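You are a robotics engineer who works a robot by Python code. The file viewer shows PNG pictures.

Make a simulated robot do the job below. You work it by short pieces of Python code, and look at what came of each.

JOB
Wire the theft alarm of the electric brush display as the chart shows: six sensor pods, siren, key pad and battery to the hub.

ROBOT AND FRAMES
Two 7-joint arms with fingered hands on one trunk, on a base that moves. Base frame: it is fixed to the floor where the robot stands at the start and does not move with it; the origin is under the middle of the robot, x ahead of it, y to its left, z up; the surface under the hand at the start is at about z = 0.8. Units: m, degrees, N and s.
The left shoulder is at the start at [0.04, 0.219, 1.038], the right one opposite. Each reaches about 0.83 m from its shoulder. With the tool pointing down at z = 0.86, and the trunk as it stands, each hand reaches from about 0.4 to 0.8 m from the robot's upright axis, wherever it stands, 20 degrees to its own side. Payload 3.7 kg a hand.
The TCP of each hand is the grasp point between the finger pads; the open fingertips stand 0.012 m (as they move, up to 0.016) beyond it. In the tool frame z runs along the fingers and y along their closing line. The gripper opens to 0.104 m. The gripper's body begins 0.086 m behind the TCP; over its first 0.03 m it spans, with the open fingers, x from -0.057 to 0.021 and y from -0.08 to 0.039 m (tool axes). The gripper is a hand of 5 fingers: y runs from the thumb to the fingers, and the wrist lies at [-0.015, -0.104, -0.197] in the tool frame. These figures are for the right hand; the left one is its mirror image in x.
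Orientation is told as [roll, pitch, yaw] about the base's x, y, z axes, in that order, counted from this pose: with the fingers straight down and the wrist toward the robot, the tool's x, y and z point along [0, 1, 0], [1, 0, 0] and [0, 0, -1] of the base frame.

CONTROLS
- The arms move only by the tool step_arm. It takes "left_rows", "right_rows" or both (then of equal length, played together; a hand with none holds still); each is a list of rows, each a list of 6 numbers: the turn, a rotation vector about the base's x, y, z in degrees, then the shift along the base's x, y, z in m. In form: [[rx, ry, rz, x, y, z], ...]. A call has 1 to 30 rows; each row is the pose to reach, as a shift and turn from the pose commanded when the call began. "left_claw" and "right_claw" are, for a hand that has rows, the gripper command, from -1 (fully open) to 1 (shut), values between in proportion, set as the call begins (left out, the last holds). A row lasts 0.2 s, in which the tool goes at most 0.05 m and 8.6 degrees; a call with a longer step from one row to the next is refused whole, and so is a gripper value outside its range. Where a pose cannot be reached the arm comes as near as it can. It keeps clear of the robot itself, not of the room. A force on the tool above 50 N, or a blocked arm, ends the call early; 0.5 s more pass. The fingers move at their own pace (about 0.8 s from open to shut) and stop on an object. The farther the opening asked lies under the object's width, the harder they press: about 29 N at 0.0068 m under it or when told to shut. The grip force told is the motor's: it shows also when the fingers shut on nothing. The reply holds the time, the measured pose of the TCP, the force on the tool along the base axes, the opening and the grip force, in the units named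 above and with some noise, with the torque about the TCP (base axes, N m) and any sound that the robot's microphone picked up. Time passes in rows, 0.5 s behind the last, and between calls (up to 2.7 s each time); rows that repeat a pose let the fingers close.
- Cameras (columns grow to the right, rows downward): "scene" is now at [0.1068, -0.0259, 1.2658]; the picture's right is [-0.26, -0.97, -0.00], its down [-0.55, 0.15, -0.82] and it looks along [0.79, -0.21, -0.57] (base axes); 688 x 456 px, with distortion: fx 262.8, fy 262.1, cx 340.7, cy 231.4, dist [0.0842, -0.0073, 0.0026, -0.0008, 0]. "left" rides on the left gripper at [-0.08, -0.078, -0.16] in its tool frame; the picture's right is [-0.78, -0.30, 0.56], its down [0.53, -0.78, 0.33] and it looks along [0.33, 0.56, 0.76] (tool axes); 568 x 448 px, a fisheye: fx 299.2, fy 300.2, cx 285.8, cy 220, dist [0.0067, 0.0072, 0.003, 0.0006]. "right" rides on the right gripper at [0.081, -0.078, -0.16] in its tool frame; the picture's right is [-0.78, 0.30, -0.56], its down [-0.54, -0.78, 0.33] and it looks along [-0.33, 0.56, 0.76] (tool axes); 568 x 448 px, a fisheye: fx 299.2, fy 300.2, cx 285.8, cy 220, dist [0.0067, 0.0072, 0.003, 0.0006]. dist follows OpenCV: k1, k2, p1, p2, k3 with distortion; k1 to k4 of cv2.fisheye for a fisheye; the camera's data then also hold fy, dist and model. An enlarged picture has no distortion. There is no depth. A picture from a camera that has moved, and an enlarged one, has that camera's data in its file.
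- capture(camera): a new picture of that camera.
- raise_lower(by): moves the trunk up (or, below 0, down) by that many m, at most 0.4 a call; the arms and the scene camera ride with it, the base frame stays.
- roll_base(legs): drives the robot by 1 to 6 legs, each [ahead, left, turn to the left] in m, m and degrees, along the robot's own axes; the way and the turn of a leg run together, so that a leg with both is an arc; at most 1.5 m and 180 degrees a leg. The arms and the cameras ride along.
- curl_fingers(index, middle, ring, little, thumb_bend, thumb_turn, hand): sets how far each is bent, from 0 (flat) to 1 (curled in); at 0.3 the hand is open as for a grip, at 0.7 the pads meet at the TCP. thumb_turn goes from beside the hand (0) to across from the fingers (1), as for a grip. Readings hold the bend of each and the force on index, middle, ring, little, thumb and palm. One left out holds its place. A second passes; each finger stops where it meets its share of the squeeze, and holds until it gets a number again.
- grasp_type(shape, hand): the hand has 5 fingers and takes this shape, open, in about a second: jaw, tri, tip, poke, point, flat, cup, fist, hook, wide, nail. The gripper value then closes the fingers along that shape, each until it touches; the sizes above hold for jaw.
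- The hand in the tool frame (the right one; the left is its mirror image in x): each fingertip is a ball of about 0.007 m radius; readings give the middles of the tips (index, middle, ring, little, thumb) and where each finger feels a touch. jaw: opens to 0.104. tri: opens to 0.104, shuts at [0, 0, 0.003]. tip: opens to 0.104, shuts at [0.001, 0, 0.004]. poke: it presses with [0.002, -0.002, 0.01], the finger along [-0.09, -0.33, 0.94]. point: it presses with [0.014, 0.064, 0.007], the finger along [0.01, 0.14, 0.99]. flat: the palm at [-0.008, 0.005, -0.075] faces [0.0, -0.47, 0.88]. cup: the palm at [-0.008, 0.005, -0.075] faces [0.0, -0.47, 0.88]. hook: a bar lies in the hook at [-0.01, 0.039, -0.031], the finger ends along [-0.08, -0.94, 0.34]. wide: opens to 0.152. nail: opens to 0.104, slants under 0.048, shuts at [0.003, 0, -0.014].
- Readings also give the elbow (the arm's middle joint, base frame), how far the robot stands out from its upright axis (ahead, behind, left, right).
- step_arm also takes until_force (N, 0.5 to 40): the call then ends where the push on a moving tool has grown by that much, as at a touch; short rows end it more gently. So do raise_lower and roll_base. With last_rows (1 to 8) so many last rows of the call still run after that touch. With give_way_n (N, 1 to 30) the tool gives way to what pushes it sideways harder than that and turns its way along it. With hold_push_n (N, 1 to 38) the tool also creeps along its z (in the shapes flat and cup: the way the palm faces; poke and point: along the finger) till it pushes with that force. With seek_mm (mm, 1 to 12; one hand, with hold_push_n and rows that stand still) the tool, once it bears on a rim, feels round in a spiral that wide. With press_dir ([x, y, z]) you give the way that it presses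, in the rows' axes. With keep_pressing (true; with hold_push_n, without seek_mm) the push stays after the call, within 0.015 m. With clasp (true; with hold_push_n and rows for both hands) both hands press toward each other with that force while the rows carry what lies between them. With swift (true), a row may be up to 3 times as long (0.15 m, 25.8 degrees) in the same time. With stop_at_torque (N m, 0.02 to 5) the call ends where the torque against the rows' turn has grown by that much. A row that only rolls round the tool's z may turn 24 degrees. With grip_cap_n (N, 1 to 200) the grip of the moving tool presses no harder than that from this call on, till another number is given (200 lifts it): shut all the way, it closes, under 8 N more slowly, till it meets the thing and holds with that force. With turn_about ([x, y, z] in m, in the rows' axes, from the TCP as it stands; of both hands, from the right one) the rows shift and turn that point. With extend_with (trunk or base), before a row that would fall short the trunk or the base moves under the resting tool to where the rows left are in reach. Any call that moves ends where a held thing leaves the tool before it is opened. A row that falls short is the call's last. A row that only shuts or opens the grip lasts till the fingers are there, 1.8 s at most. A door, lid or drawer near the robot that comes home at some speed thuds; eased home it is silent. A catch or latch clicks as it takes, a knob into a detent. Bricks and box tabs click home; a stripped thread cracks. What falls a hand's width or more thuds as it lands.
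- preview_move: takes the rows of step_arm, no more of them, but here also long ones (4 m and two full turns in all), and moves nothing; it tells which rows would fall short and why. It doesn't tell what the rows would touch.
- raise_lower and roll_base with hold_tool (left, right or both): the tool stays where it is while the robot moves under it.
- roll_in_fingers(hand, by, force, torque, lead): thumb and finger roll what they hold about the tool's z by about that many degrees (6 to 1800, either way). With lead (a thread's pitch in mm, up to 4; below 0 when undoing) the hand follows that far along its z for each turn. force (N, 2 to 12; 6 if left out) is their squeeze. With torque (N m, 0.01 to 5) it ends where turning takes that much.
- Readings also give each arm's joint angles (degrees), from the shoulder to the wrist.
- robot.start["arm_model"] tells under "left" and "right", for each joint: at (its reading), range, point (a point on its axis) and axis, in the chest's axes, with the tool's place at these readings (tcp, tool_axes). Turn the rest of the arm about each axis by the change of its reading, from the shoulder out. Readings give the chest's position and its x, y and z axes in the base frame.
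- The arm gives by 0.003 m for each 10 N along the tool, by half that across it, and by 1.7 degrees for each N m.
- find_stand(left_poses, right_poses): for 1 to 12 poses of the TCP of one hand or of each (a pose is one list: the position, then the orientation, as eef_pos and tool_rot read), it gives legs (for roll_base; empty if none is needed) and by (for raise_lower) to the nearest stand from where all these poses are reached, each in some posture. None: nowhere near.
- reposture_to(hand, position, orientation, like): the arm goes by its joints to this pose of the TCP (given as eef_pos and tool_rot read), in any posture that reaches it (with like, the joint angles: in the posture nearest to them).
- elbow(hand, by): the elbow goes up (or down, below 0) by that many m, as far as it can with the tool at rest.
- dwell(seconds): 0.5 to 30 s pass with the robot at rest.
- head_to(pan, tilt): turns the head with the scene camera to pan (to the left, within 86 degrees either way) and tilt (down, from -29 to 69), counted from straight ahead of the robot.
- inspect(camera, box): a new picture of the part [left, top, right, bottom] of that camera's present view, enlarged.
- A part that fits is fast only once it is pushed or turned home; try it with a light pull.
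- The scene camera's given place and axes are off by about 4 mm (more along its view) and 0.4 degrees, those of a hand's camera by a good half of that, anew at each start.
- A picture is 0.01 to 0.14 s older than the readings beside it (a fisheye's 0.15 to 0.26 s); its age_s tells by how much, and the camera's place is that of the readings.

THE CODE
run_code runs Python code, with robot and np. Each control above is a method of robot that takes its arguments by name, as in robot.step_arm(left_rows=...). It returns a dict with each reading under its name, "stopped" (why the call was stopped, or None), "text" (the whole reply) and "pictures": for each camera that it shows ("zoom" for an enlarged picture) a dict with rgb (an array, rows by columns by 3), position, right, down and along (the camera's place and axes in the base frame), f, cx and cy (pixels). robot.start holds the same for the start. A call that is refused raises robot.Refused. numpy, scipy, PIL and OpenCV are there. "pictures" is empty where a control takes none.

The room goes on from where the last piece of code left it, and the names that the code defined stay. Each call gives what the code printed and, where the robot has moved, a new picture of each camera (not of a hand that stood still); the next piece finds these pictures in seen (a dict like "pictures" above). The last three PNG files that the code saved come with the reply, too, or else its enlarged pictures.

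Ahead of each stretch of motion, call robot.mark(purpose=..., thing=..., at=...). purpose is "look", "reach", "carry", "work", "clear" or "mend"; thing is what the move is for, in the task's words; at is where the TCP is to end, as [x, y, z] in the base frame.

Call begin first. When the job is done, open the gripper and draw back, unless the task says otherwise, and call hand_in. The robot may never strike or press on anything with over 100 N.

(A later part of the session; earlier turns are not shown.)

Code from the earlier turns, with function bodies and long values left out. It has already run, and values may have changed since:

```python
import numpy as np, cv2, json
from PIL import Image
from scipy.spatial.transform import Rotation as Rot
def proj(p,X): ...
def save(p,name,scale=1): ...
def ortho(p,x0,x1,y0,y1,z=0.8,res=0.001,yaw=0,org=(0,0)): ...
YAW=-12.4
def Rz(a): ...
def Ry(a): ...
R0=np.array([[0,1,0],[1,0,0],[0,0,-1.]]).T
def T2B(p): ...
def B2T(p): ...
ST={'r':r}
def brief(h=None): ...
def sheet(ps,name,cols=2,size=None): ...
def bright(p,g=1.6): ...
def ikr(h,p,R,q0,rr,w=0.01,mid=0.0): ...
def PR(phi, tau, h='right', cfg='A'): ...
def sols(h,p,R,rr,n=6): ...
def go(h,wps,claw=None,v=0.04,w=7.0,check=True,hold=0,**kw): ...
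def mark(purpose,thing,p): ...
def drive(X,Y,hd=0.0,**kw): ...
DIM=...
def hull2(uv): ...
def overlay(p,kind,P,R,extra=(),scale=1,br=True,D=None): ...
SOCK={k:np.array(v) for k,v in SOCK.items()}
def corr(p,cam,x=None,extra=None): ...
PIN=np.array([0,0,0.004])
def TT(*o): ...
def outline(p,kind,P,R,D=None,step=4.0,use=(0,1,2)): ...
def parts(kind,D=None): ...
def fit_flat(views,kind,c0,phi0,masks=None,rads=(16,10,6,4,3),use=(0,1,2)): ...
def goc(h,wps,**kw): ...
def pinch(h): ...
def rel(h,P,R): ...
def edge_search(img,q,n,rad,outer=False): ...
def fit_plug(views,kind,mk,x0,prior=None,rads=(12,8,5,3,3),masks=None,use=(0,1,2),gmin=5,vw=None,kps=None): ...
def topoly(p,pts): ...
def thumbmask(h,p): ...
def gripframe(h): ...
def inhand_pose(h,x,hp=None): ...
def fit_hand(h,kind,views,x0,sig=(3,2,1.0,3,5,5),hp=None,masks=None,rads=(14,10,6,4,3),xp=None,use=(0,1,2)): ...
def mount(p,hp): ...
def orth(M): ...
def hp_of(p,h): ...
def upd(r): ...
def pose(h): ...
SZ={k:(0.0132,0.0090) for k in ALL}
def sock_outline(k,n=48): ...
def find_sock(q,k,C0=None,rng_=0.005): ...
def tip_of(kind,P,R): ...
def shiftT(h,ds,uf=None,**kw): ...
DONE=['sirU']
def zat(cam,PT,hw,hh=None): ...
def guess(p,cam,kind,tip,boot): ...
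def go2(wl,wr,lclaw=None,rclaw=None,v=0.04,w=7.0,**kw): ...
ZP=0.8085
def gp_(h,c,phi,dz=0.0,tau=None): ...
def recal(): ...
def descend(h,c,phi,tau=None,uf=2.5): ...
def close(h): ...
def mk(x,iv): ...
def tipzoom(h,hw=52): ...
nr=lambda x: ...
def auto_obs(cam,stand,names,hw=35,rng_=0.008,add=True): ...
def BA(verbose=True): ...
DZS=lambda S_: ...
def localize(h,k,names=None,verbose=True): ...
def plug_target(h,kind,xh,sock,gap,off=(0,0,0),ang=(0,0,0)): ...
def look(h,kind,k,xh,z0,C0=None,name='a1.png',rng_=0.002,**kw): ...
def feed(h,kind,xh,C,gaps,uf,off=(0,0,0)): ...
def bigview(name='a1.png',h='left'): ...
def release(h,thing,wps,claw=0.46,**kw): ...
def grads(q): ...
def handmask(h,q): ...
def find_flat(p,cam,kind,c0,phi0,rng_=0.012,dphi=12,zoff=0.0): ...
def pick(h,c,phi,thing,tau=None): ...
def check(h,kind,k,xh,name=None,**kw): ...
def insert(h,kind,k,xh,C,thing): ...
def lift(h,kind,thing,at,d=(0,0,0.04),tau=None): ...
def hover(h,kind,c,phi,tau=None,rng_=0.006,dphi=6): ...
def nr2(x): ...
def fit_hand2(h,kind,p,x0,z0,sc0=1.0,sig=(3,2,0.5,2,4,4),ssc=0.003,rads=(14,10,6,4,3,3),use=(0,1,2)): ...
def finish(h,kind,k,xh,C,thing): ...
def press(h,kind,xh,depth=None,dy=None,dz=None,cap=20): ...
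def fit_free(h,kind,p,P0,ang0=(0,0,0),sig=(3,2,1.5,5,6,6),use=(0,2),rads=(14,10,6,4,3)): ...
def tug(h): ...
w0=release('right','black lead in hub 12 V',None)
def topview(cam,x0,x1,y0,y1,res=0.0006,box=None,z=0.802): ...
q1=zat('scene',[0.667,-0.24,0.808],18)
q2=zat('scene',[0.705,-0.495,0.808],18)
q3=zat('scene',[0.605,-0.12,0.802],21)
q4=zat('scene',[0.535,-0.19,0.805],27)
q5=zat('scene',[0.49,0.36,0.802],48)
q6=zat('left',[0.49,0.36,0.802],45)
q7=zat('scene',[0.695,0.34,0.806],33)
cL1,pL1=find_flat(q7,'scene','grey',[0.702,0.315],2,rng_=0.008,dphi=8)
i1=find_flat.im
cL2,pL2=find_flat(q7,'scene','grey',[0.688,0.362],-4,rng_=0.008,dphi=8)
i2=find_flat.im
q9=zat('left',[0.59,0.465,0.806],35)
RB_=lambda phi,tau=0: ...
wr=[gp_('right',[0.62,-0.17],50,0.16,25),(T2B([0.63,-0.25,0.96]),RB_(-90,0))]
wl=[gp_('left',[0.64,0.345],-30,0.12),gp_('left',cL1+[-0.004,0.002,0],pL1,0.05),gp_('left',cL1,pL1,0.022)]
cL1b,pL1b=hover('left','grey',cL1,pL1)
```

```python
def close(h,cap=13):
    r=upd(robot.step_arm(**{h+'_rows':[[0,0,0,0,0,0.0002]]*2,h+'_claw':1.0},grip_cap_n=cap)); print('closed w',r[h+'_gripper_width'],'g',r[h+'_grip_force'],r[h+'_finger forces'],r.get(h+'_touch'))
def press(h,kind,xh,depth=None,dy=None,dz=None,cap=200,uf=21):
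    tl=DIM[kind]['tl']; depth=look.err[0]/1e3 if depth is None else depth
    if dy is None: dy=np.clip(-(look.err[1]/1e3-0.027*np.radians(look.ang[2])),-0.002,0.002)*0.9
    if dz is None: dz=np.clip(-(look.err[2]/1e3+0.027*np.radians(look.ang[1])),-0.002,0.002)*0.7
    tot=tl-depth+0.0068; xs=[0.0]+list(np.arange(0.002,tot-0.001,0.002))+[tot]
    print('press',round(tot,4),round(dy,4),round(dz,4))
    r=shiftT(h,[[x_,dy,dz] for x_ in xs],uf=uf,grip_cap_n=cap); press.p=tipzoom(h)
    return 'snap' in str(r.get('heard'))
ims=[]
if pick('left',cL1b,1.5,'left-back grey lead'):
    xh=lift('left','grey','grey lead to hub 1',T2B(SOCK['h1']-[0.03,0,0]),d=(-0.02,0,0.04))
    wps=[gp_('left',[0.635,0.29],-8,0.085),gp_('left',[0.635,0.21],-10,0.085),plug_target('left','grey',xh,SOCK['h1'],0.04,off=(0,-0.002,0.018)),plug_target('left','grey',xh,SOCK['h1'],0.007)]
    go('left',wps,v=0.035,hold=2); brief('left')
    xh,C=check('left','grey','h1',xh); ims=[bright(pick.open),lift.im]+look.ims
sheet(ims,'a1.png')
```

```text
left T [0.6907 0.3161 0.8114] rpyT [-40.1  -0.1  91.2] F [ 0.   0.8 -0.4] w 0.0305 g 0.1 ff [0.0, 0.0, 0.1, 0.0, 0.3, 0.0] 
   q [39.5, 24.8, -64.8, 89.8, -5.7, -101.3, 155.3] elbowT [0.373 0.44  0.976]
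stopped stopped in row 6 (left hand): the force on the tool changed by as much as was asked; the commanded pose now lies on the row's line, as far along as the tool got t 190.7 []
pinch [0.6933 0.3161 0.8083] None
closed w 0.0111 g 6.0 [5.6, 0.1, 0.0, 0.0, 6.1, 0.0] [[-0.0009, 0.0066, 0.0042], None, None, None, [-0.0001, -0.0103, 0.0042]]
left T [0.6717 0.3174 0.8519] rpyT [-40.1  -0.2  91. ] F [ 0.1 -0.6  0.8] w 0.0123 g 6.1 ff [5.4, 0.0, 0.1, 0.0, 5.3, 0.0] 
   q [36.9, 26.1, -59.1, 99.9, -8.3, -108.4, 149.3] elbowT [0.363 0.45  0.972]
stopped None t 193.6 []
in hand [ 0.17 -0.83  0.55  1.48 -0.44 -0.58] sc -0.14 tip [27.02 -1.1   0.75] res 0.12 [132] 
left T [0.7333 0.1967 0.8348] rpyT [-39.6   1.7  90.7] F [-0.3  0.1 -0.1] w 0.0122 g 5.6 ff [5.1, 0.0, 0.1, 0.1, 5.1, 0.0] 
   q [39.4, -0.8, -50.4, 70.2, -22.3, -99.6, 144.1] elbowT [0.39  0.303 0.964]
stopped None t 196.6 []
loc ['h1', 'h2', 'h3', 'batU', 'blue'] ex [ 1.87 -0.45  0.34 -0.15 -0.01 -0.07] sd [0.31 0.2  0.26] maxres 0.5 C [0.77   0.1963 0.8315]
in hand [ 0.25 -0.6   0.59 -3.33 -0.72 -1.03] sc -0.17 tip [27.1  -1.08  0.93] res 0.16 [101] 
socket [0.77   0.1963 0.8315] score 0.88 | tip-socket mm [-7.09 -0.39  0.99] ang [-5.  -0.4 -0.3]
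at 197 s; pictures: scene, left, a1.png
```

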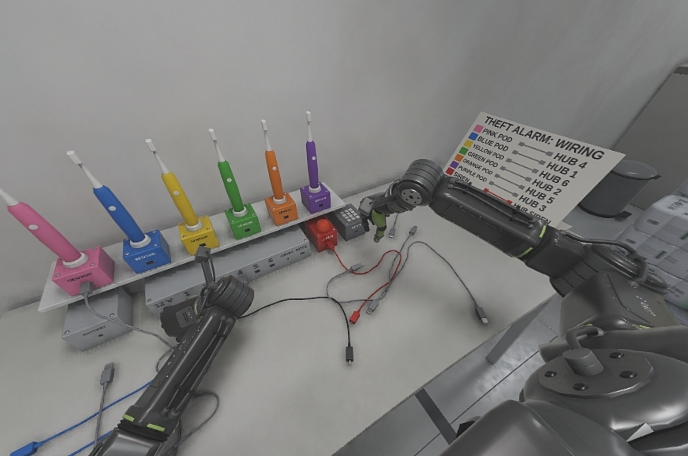

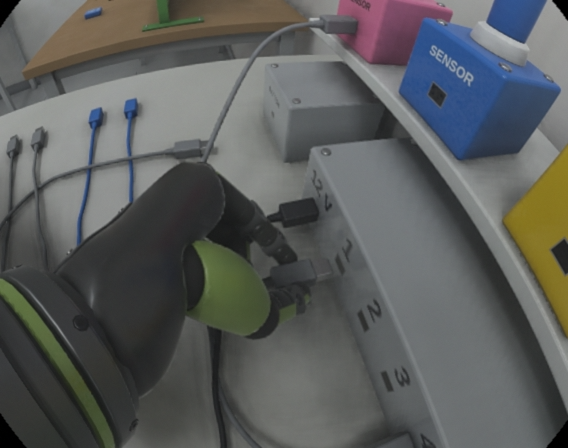

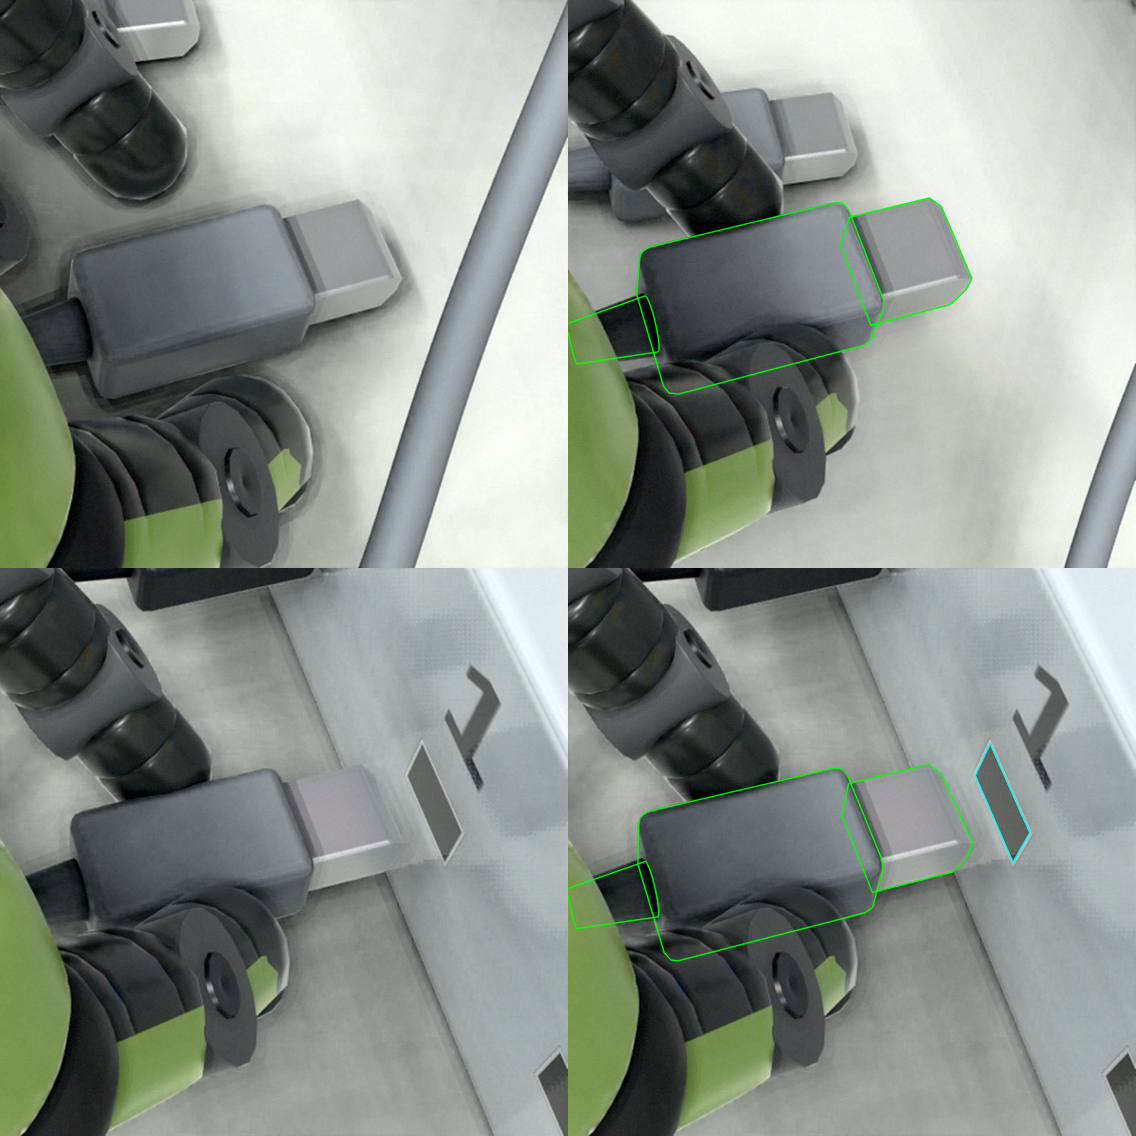

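```python
xh[3]=-1.0
ok=finish('left','grey','h1',xh,C,'grey lead into hub 1'); sheet(finish.ims,'a1.png')
```

```text
left T [0.7461 0.1967 0.8329] rpyT [-39.2  -0.9  91.1] F [-3.2  1.  -0.3] w 0.0112 g 11.8 ff [7.1, 0.0, 0.1, 0.0, 5.9, 0.0] 
   q [43.7, -1.7, -54.7, 63.7, -18.9, -99.3, 146.4] elbowT [0.405 0.3   0.978]
stopped None t 198.7 []
heard None
loc ['h2', 'h3', 'batU', 'blue'] ex [ 0.62 -0.38  1.   -0.11 -0.06  0.02] sd [0.31 0.22 0.29] maxres 0.2 C [0.7713 0.1962 0.8308]
in hand [-0.33 -0.97  0.45 -1.69 -1.95 -0.57] sc -0.07 tip [26.5  -1.24  1.37] res 0.21 [62] 
socket [0.7713 0.1962 0.8308] score 0.44 | tip-socket mm [ 3.88 -0.15 -0.03] ang [-0.8 -1.1  0.5]
press 0.0159 0.0004 0.0004
left T [0.7583 0.1968 0.8334] rpyT [-39.   -0.9  91.4] F [-15.8   2.1   3.3] w 0.0084 g 28.9 ff [29.0, 0.0, 0.0, 0.0, 27.4, 0.1] 
   q [48.9, -1.2, -61.1, 58.7, -10.8, -98.0, 150.4] elbowT [0.425 0.302 0.999]
stopped None t 200.9 ['heard: snap']
['heard: snap']
left T [0.7549 0.1971 0.8327] rpyT [-39.4  -0.9  90.9] F [4.6 1.1 0.4] w 0.0084 g 28.6 ff [22.4, 0.0, 0.1, 0.0, 22.1, 0.0] 
   q [47.8, 0.0, -61.3, 61.8, -11.5, -99.1, 150.5] elbowT [0.42  0.307 0.993]
stopped None t 202.2 []
pull [2.4709 0.0313 0.43  ]
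OK True
at 202 s; pictures: scene, left, a1.png
```

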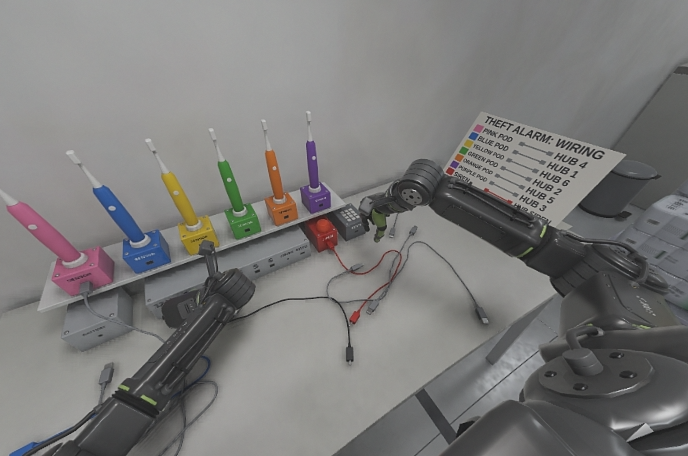

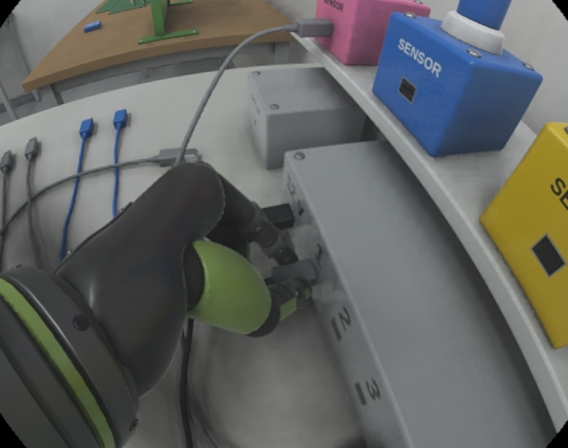

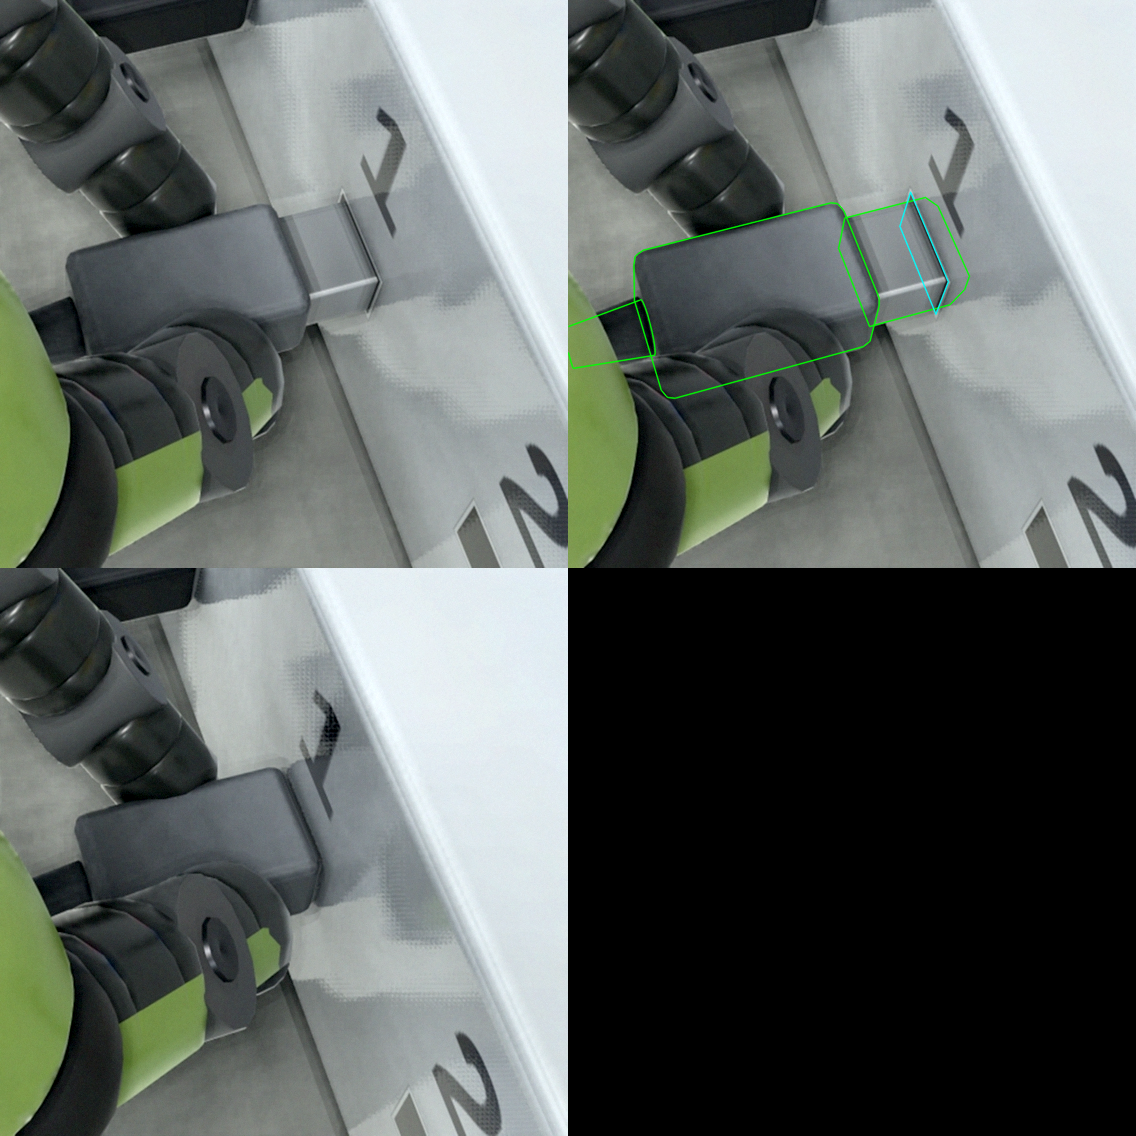

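```python
q7=zat('scene',[0.685,0.36,0.806],27); cL2,pL2=find_flat(q7,'scene','grey',cL2,pL2+5,rng_=0.015,dphi=16); i1=find_flat.im
w0=release('left','grey lead in hub 1',None)
mark('reach','other plug of the hub 1 lead',gp_('left',cL2,pL2)[0])
go('left',w0+[gp_('left',[0.65,0.225],-8,0.10),gp_('left',[0.645,0.33],-5,0.09),gp_('left',cL2+[-0.006,0,0],pL2,0.045),gp_('left',cL2,pL2,0.022)],v=0.035,hold=1); brief('left')
cL2b,pL2b=hover('left','grey',cL2,pL2)
sheet([i1,find_flat.im],'a1.png')
```

```text
flat [0.6832 0.3646 0.806 ] -5.5 score 0.36
left T [0.6808 0.3621 0.8334] rpyT [-40.1  -0.2  84.7] F [-1.1 -0.  -0.6] w 0.0276 g 0.0 ff [0.0, 0.1, 0.0, 0.1, 0.1, 0.0] 
   q [17.9, 20.2, -31.1, 100.9, -23.8, -90.1, 125.2] elbowT [0.288 0.424 0.918]
stopped None t 206.3 []
flat [0.6839 0.3645 0.806 ] -10.5 score 0.16
at 206 s; pictures: scene, left, a1.png
```

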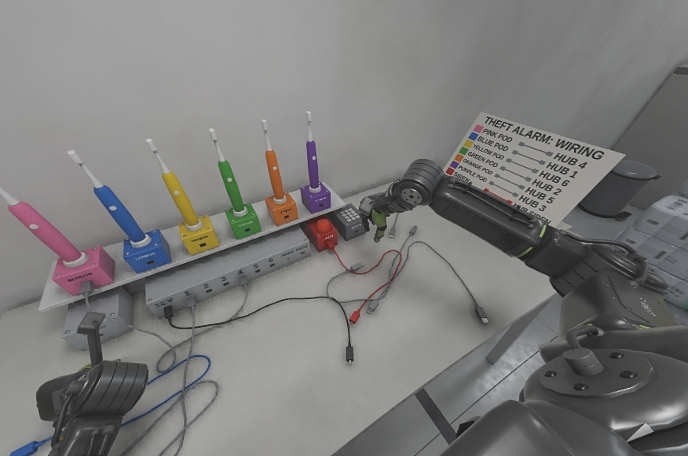

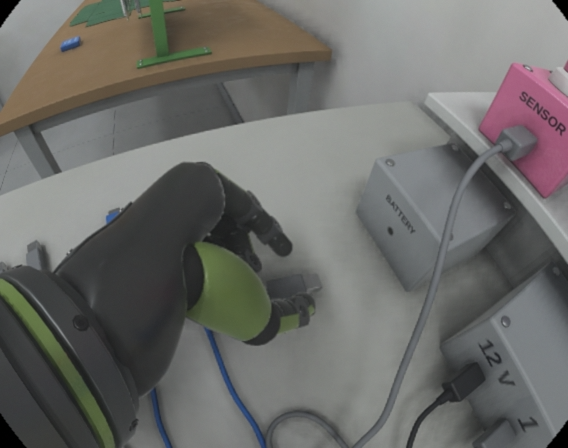

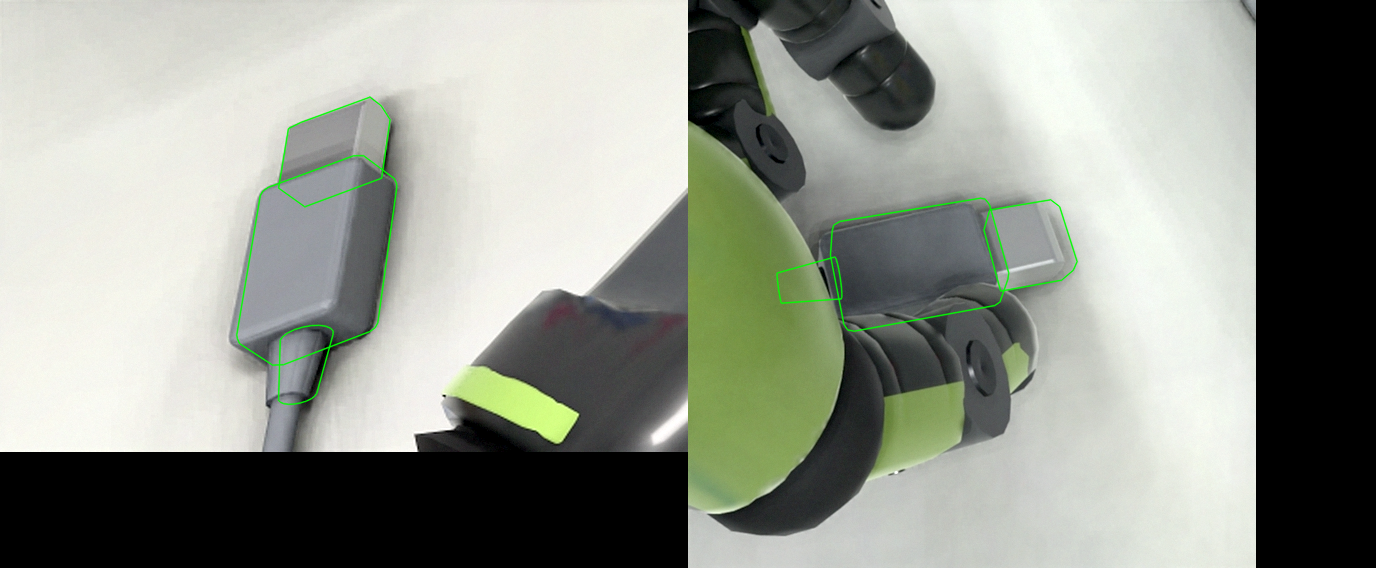

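```python
ims=[]
if pick('left',np.array([0.6826,0.3642,0.806]),-8.5,'other plug of the hub 1 lead'):
    xh=lift('left','grey','hub 1 lead to the blue pod',T2B(SOCK['blue']-[0.03,0,0]),d=(-0.008,-0.005,0.05)); xh[3]*=0.3
    wps=[gp_('left',[0.675,0.32],-12,0.11),gp_('left',[0.715,0.25],-8,0.14),plug_target('left','grey',xh,SOCK['blue'],0.035,off=(0,0,0.004)),plug_target('left','grey',xh,SOCK['blue'],0.007)]
    go('left',wps,v=0.035,hold=2); brief('left')
    xh,C=check('left','grey','blue',xh); ims=[bright(pick.open),lift.im]+look.ims
sheet(ims,'a1.png')
```

```text
left T [0.6795 0.365  0.8113] rpyT [-39.7   0.1  81.7] F [-0.6 -0.2  0.2] w 0.0283 g 0.1 ff [0.0, 0.0, 0.0, 0.1, 0.7, 0.0] 
   q [15.9, 21.5, -30.8, 99.1, -22.6, -84.4, 125.4] elbowT [0.279 0.432 0.917]
stopped stopped in row 6 (left hand): the force on the tool changed by as much as was asked; the commanded pose now lies on the row's line, as far along as the tool got t 208.6 []
pinch [0.682  0.3646 0.8082] [None, None, None, None, [0.0048, -0.0235, 0.0119]]
closed w 0.0119 g 5.9 [5.7, 0.0, 0.1, 0.1, 6.1, 0.0] [[-0.0003, 0.0061, 0.0046], None, None, None, [-0.0001, -0.0105, 0.0031]]
left T [0.6722 0.3595 0.8597] rpyT [-39.7   0.1  81.7] F [0.2 0.1 0.1] w 0.0121 g 6.0 ff [5.5, 0.0, 0.0, 0.0, 5.6, 0.0] 
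   q [17.2, 21.4, -29.2, 107.3, -21.5, -92.3, 120.0] elbowT [0.285 0.43  0.918]
stopped None t 211.5 []
in hand [-1.55 -1.01  0.35  0.07 -0.85 -0.71] sc -0.12 tip [25.3  -1.34  0.74] res 0.13 [136] 
left T [0.7921 0.2371 0.9425] rpyT [-39.4  -0.1  90.6] F [-0.  -0.8 -0.5] w 0.0121 g 5.7 ff [5.5, 0.0, 0.0, 0.1, 5.5, 0.0] 
   q [49.5, -1.4, -39.4, 69.7, -23.7, -102.0, 128.2] elbowT [0.432 0.305 1.004]
stopped None t 214.9 []
loc ['blue', 'yellow'] ex [-0.12 -1.07 -0.23 -0.03  0.01 -0.01] sd [0.45 0.52 0.26] maxres 0.0 C [0.827 0.236 0.939]
in hand [-1.18 -1.05  0.6  -0.88 -3.14  0.33] sc -0.14 tip [25.63 -0.89  2.07] res 0.2 [125] 
socket [0.827 0.236 0.939] score 0.94 | tip-socket mm [-6.7   0.48  2.24] ang [-0.8 -2.5  0.9]
at 215 s; pictures: scene, left, a1.png
```

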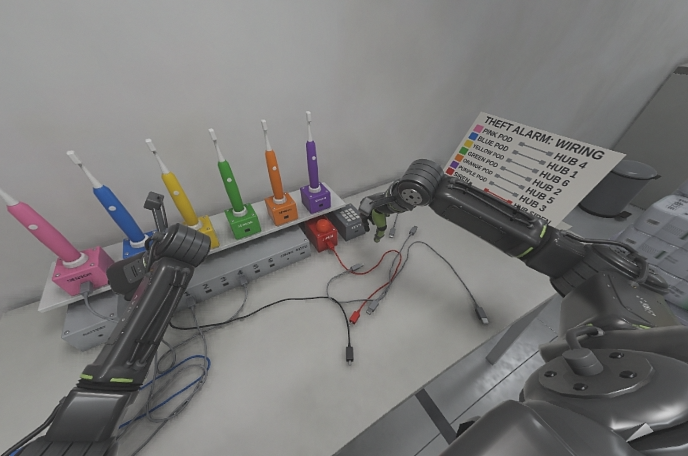

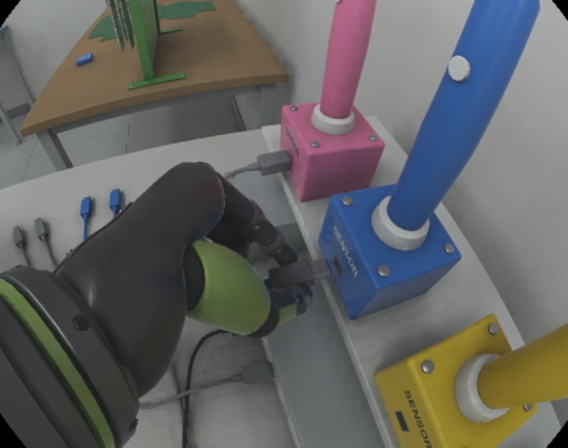

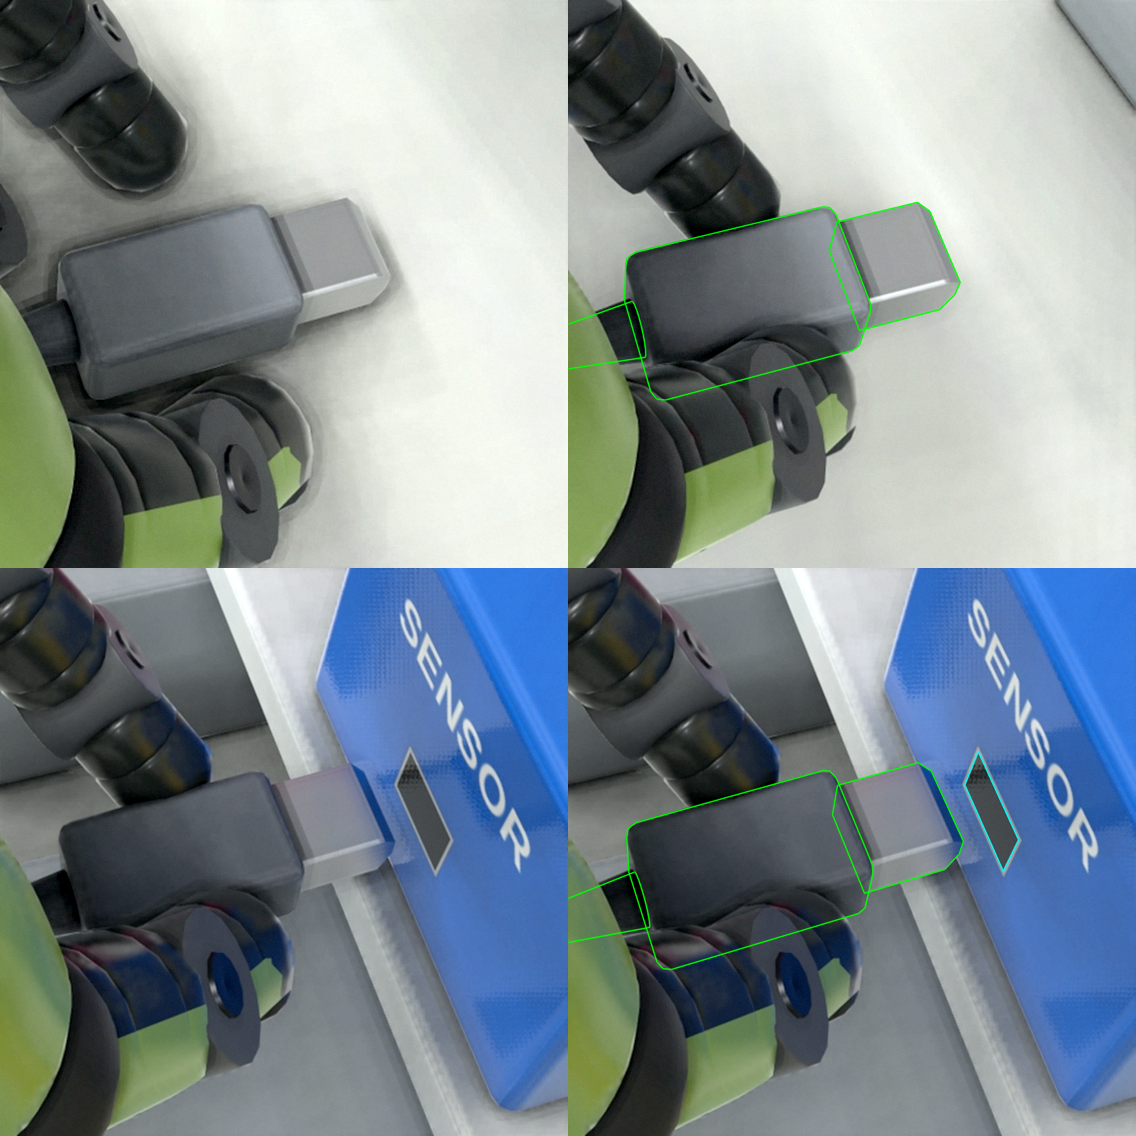

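```python
ok=finish('left','grey','blue',xh,C,'hub 1 lead into the blue pod'); sheet(finish.ims,'a1.png')
```

```text
left T [0.8042 0.2367 0.9431] rpyT [-36.8  -0.7  89.8] F [-1.5  0.3 -0.5] w 0.0122 g 12.9 ff [9.7, 0.1, 0.0, 0.1, 9.6, 0.0] 
   q [54.0, -1.3, -42.0, 63.7, -18.5, -101.1, 128.2] elbowT [0.443 0.305 1.024]
stopped None t 217.2 []
heard None
loc [] ex [0. 0. 0. 0. 0. 0.] sd [1.5 1.5 1.5] maxres None C [0.8271 0.2348 0.9387]
in hand [-2.09 -0.34  0.39 -0.74 -1.07 -1.43] sc -0.21 tip [24.75 -1.01  0.89] res 0.24 [58] 
socket [0.8269 0.2346 0.9387] score 0.23 | tip-socket mm [4.46 0.95 0.6 ] ang [-0.2  2.2 -1.6]
press 0.0153 -0.0016 -0.0011
left T [0.8141 0.2352 0.9421] rpyT [-36.5  -0.8  90. ] F [-16.1   0.7   1.9] w 0.0097 g 29.0 ff [27.8, 0.1, 0.0, 0.1, 27.9, 0.0] 
   q [57.3, -1.4, -45.1, 58.2, -14.5, -99.1, 130.7] elbowT [0.455 0.302 1.039]
stopped None t 219.4 ['heard: snap']
['heard: snap']
left T [0.8115 0.2338 0.9404] rpyT [-36.9  -0.7  89.7] F [ 4.5  0.7 -1.4] w 0.0096 g 29.4 ff [25.4, 0.0, 0.0, 0.0, 24.4, 0.0] 
   q [55.9, -0.5, -45.3, 61.8, -15.0, -100.5, 130.6] elbowT [0.448 0.307 1.033]
stopped None t 220.4 []
pull [ 3.0098  1.3989 -1.08  ]
OK True
at 220 s; pictures: scene, left, a1.png
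```

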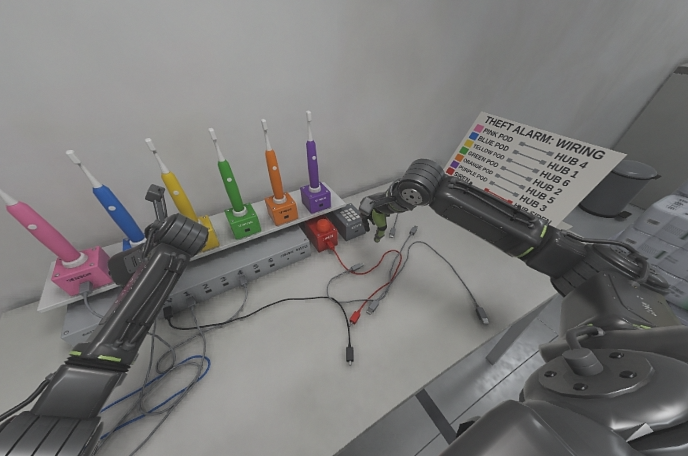

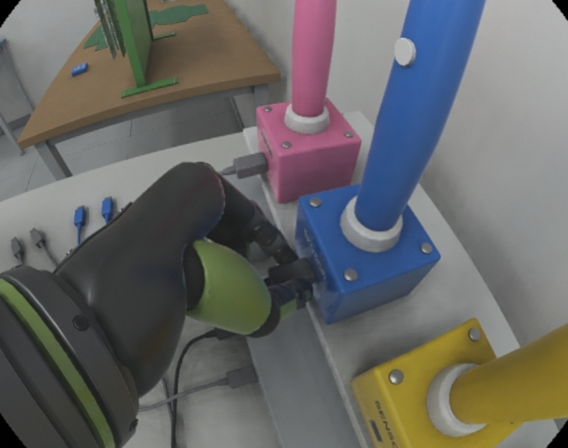

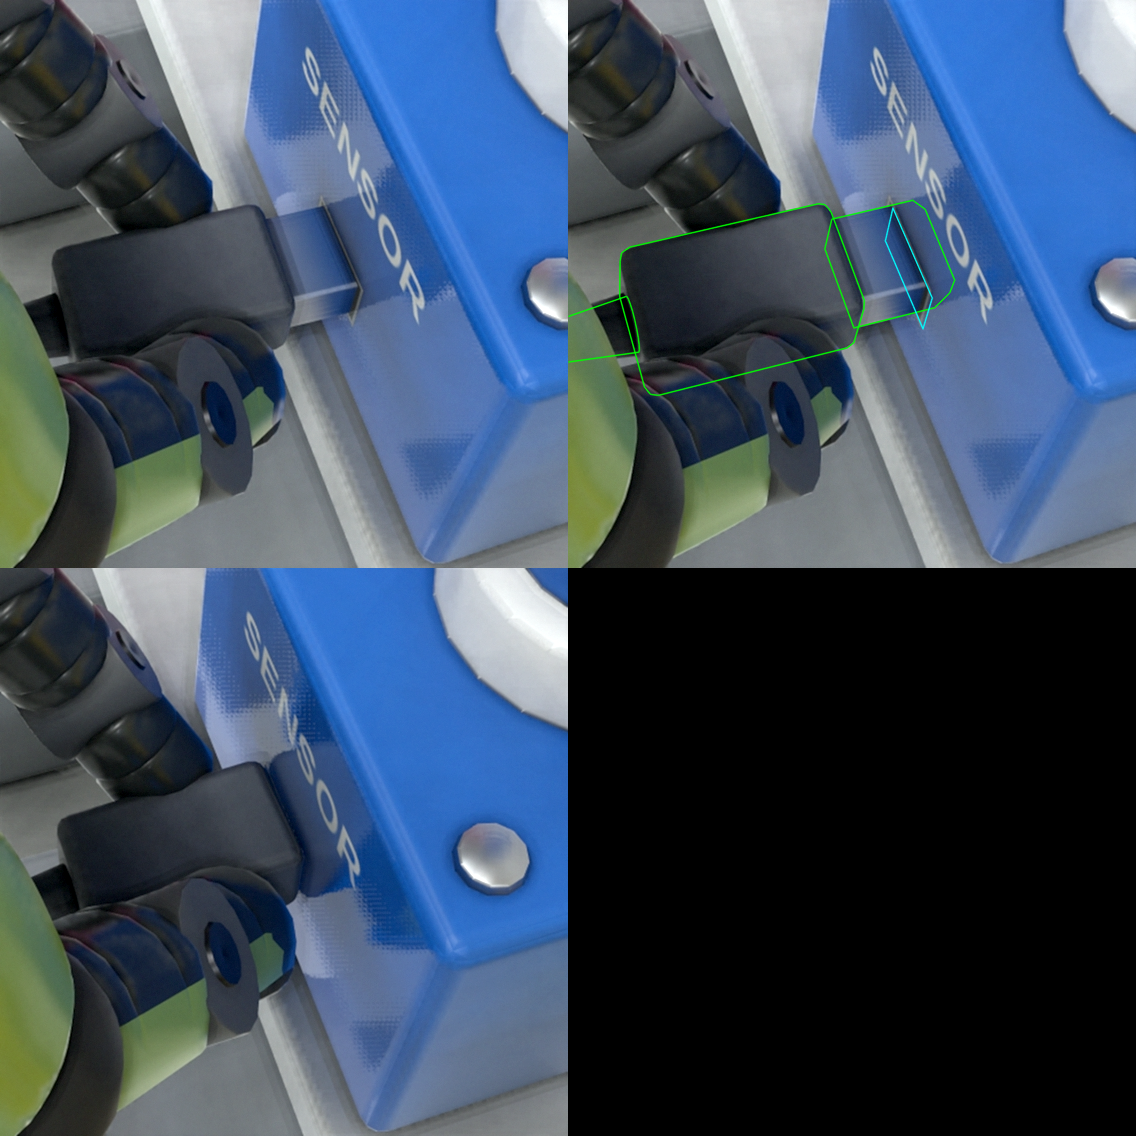

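```python
print(SZ,ZP,PIN)
im=topview('scene',0.33,0.85,-0.55,0.57,res=0.0008); Image.fromarray(im).save('a1.png'); brief()
```

```text
{'V12': (0.0059,), 'h1': (0.0132, 0.009), 'h2': (0.0132, 0.009), 'h3': (0.0132, 0.009), 'h4': (0.0132, 0.009), 'h5': (0.0132, 0.009), 'h6': (0.0132, 0.009), 'hS': (0.0039,), 'hK': (0.0132, 0.0054), 'sirU': (0.0039,), 'keyU': (0.0132, 0.0054), 'batU': (0.0059,), 'pink': (0.0132, 0.009), 'blue': (0.0132, 0.009), 'yellow': (0.0132, 0.009), 'green': (0.0132, 0.009), 'orange': (0.0132, 0.009), 'purple': (0.0132, 0.009)} 0.8085 [0.    0.    0.004]
left T [0.8115 0.2338 0.9404] rpyT [-36.9  -0.7  89.7] F [ 4.5  0.7 -1.4] w 0.0096 g 29.4 ff [25.4, 0.0, 0.0, 0.0, 24.4, 0.0] 
   q [55.9, -0.5, -45.3, 61.8, -15.0, -100.5, 130.6] elbowT [0.448 0.307 1.033]
right T [ 0.6315 -0.253   0.9582] rpyT [ 0.1 -0.  -0.2] F [-0.5 -0.  -0.1] w 0.0272 g 0.1 ff [0.1, 0.0, 0.1, 0.1, 0.0, 0.0] 
   q [30.1, 63.9, -23.2, 111.6, 53.2, -74.4, 30.9] elbowT [ 0.27  -0.394  1.082]
stopped None t 220.4 []
at 220 s; pictures: a1.png
```

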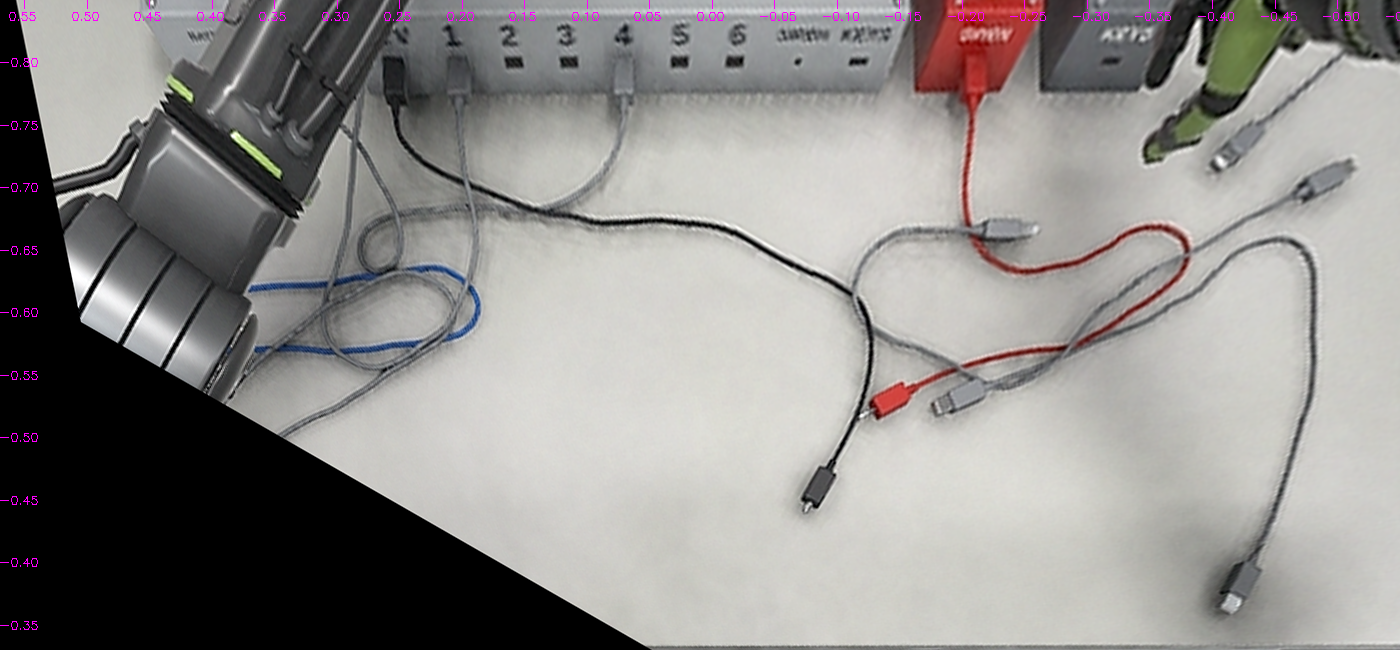

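```python
w0=release('left','grey lead plug in the blue pod',None)
pl,Rl=pose('left')
go('left',w0+[(T2B([0.66,0.33,1.0]),PR(0,25,'left'))]); brief('left')
p1=zat('scene',[0.61,-0.14,0.80],45); p2=zat('right',[0.667,-0.24,0.807],60); p3=zat('scene',[0.8274,0.29,0.9387],45); p4=zat('right',[0.61,-0.12,0.807],60)
sheet([bright(p1),bright(p2),bright(p3),bright(p4)],'a1.png')
```

```text
left T [0.659  0.3331 1.0009] rpyT [-25.2  -0.2  89.9] F [-0.1  0.9  0.8] w 0.0306 g 0.0 ff [0.1, 0.0, 0.0, 0.1, 0.0, 0.0] 
   q [34.1, -10.8, -9.5, 107.8, -51.7, -115.5, 76.7] elbowT [0.37  0.262 0.952]
stopped None t 223.6 []
at 224 s; pictures: scene, left, a1.png
```

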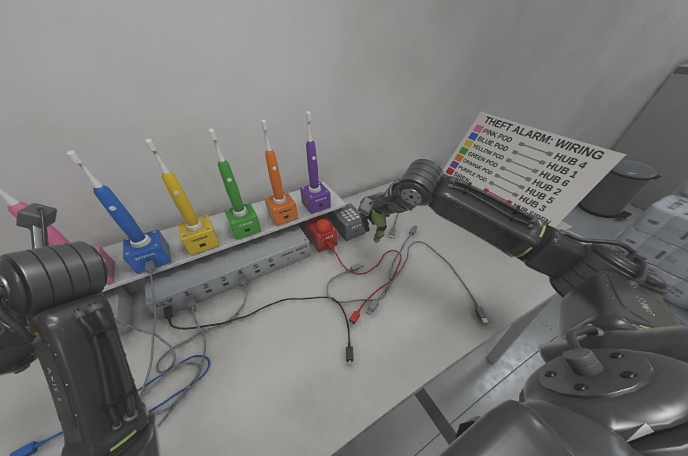

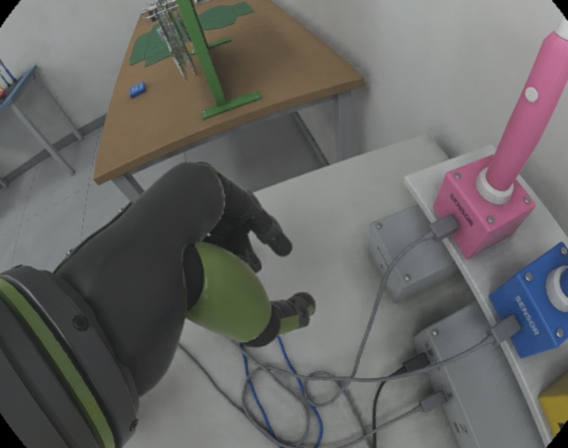

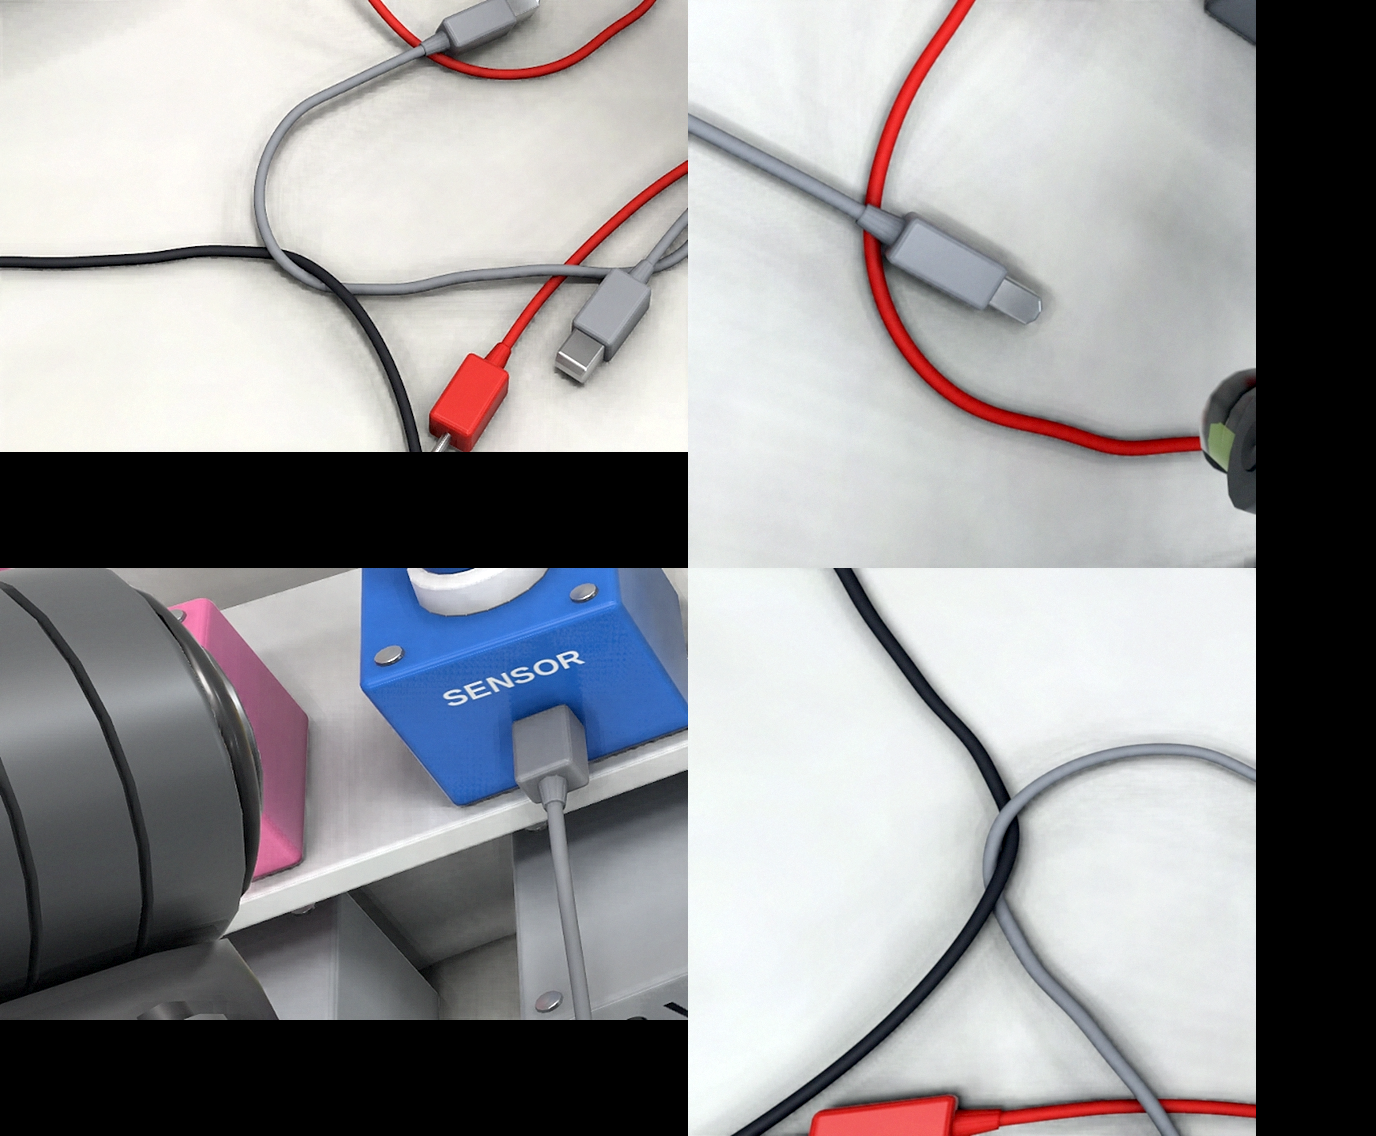

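```python
g=DIM['grey']; DIM['greyS']=dict(g,W=g['H'],H=g['W'],tw=g['th'],th=g['tw'],ch=g['cw'],cw=g['ch'])
c,phi=guess(p2,'right','greyS',(1040-688,310),(860-688,212)); print(c,phi)
c,phi=find_flat(p2,'right','greyS',c,phi,rng_=0.005,dphi=8); Image.fromarray(find_flat.im).save('a1.png')
def gB(c,phi,dz=0,tau=0):
    R=RB_(phi,tau); return T2B([c[0],c[1],ZP+dz])-R@PIN,R
rr=ST['r']; q0=rr['right_joint angles']
for nm,ps in [('pick',gB(c,phi)),('mid',gB([0.62,-0.1],-40,0.05)),('put0',gB([0.59,0.02],0)),('put20',gB([0.59,0.03],20)),('put40',gB([0.59,0.03],40))]:
    q0,e,mg=ikr('right',*ps,q0,rr); print(nm,q0.round(),round(e,1),round(mg))
for ph,tau in((160,40),(160,25)):
    print(ph,tau,[(q.round(),round(m)) for q,m in sols('right',*gp_('right',[0.45,-0.085],ph,0,tau),rr)])
print(rr['right_finger tips'] if 'right_finger tips' in rr else [k for k in rr.keys()])
```

```text
[ 0.6609 -0.2269  0.8079] -90.02007429355935
flat [ 0.6601 -0.2254  0.8075] -86.0 score 0.28
pick [ 24.  51. -32.  96.  40. -57.  24.] 0.0 47
mid [ 32.  48. -37. 103.  67. -65. -17.] 0.0 40
put0 [ 39.  30. -48.  89.  76. -74. -53.] 0.0 40
put20 [ 45.  25. -50.  79.  82. -84. -73.] 0.0 30
put40 [ 50.  19. -54.  69.  85. -94. -91.] 0.0 20
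160 40 [(array([ 28.,  53., -48.,  92., 110., -76., -40.]), 38), (array([ 53.,  59., -85.,  92., -52.,  62., 132.]), 39), (array([ 35.,  56., -60.,  92., -64.,  71., 138.]), 33)]
160 25 [(array([ 22.,  58., -45., 105.,  99., -66., -38.]), 38), (array([ 38.,  63., -66., 105., -73.,  56., 140.]), 31)]
['stopped', 'text', 'time_s', 'left_eef_pos', 'left_tool_rot', 'left_force', 'left_moment', 'left_gripper_width', 'left_grip_force', 'left_shape', 'left_bend', 'left_finger forces', 'left_fingertips', 'left_joint angles', 'left_elbow', 'right_eef_pos', 'right_tool_rot', 'right_force', 'right_moment', 'right_gripper_width', 'right_grip_force', 'right_shape', 'right_bend', 'right_finger forces', 'right_fingertips', 'right_joint angles', 'right_elbow', "left joints allow a turn about the tool's z of", 'trunk travel left (down, up)', 'robot x, y, heading', 'stands out', 'chest position', 'chest axes', 'head pan, tilt', 'pictures']
at 224 s; pictures: a1.png
```

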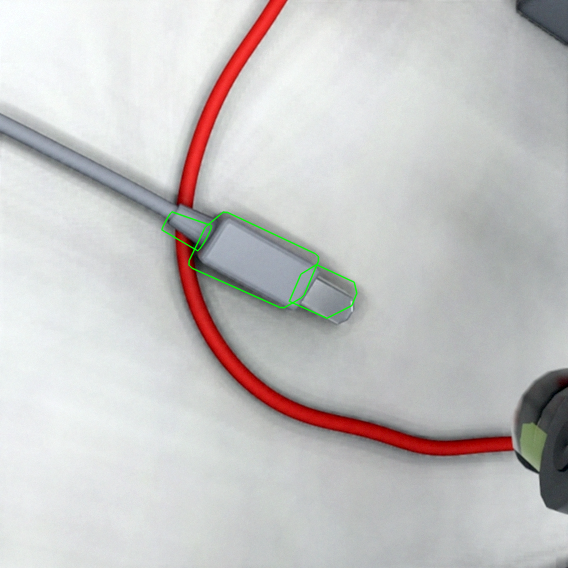

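```python
p5=zat('scene',[0.661,-0.227,0.807],19,14); p6=zat('right',[0.661,-0.227,0.807],40)
vs=[corr(p6,'right'),corr(p5,'scene')]
def mkf(x,iv):
    o=np.zeros(3) if iv==0 else np.r_[x[6:8],0]
    return T2B((x[:3]+o)/1e3),Rz(YAW)@Rot.from_euler('xyz',x[3:6],degrees=True).as_matrix(),None
for roll in (90,70,110,0):
    x0=np.array([660.9,-226.9,807.6,roll,0,-90,0,0])
    x,e,n=fit_plug(vs,'grey',mkf,x0,prior=lambda x:(x-x0)/np.array([5,5,1,20,10,10,2,2]),rads=(20,14,10,6,4,3))
    print(roll,x.round(1),round(e,2),n)
    if roll==90: xb=x
sheet([overlay(v,'grey',*mkf(xb,i)[:2]) for i,v in enumerate(vs)],'a1.png')
```

```text
90 [ 660.6 -226.4  807.7  111.4    1.6  -90.3   -0.1   -0.4] 0.49 [165, 140]
70 [ 662.  -226.6  806.9   93.9    2.1  -90.    -2.5   -1. ] 0.23 [135, 118]
110 [ 660.7 -226.4  807.5  111.4    1.9  -90.2   -0.    -0.4] 0.48 [169, 142]
0 [ 659.6 -225.9  813.4   18.6    5.3  -87.3   -4.9    1.1] 0.53 [146, 115]
at 224 s; pictures: a1.png
```

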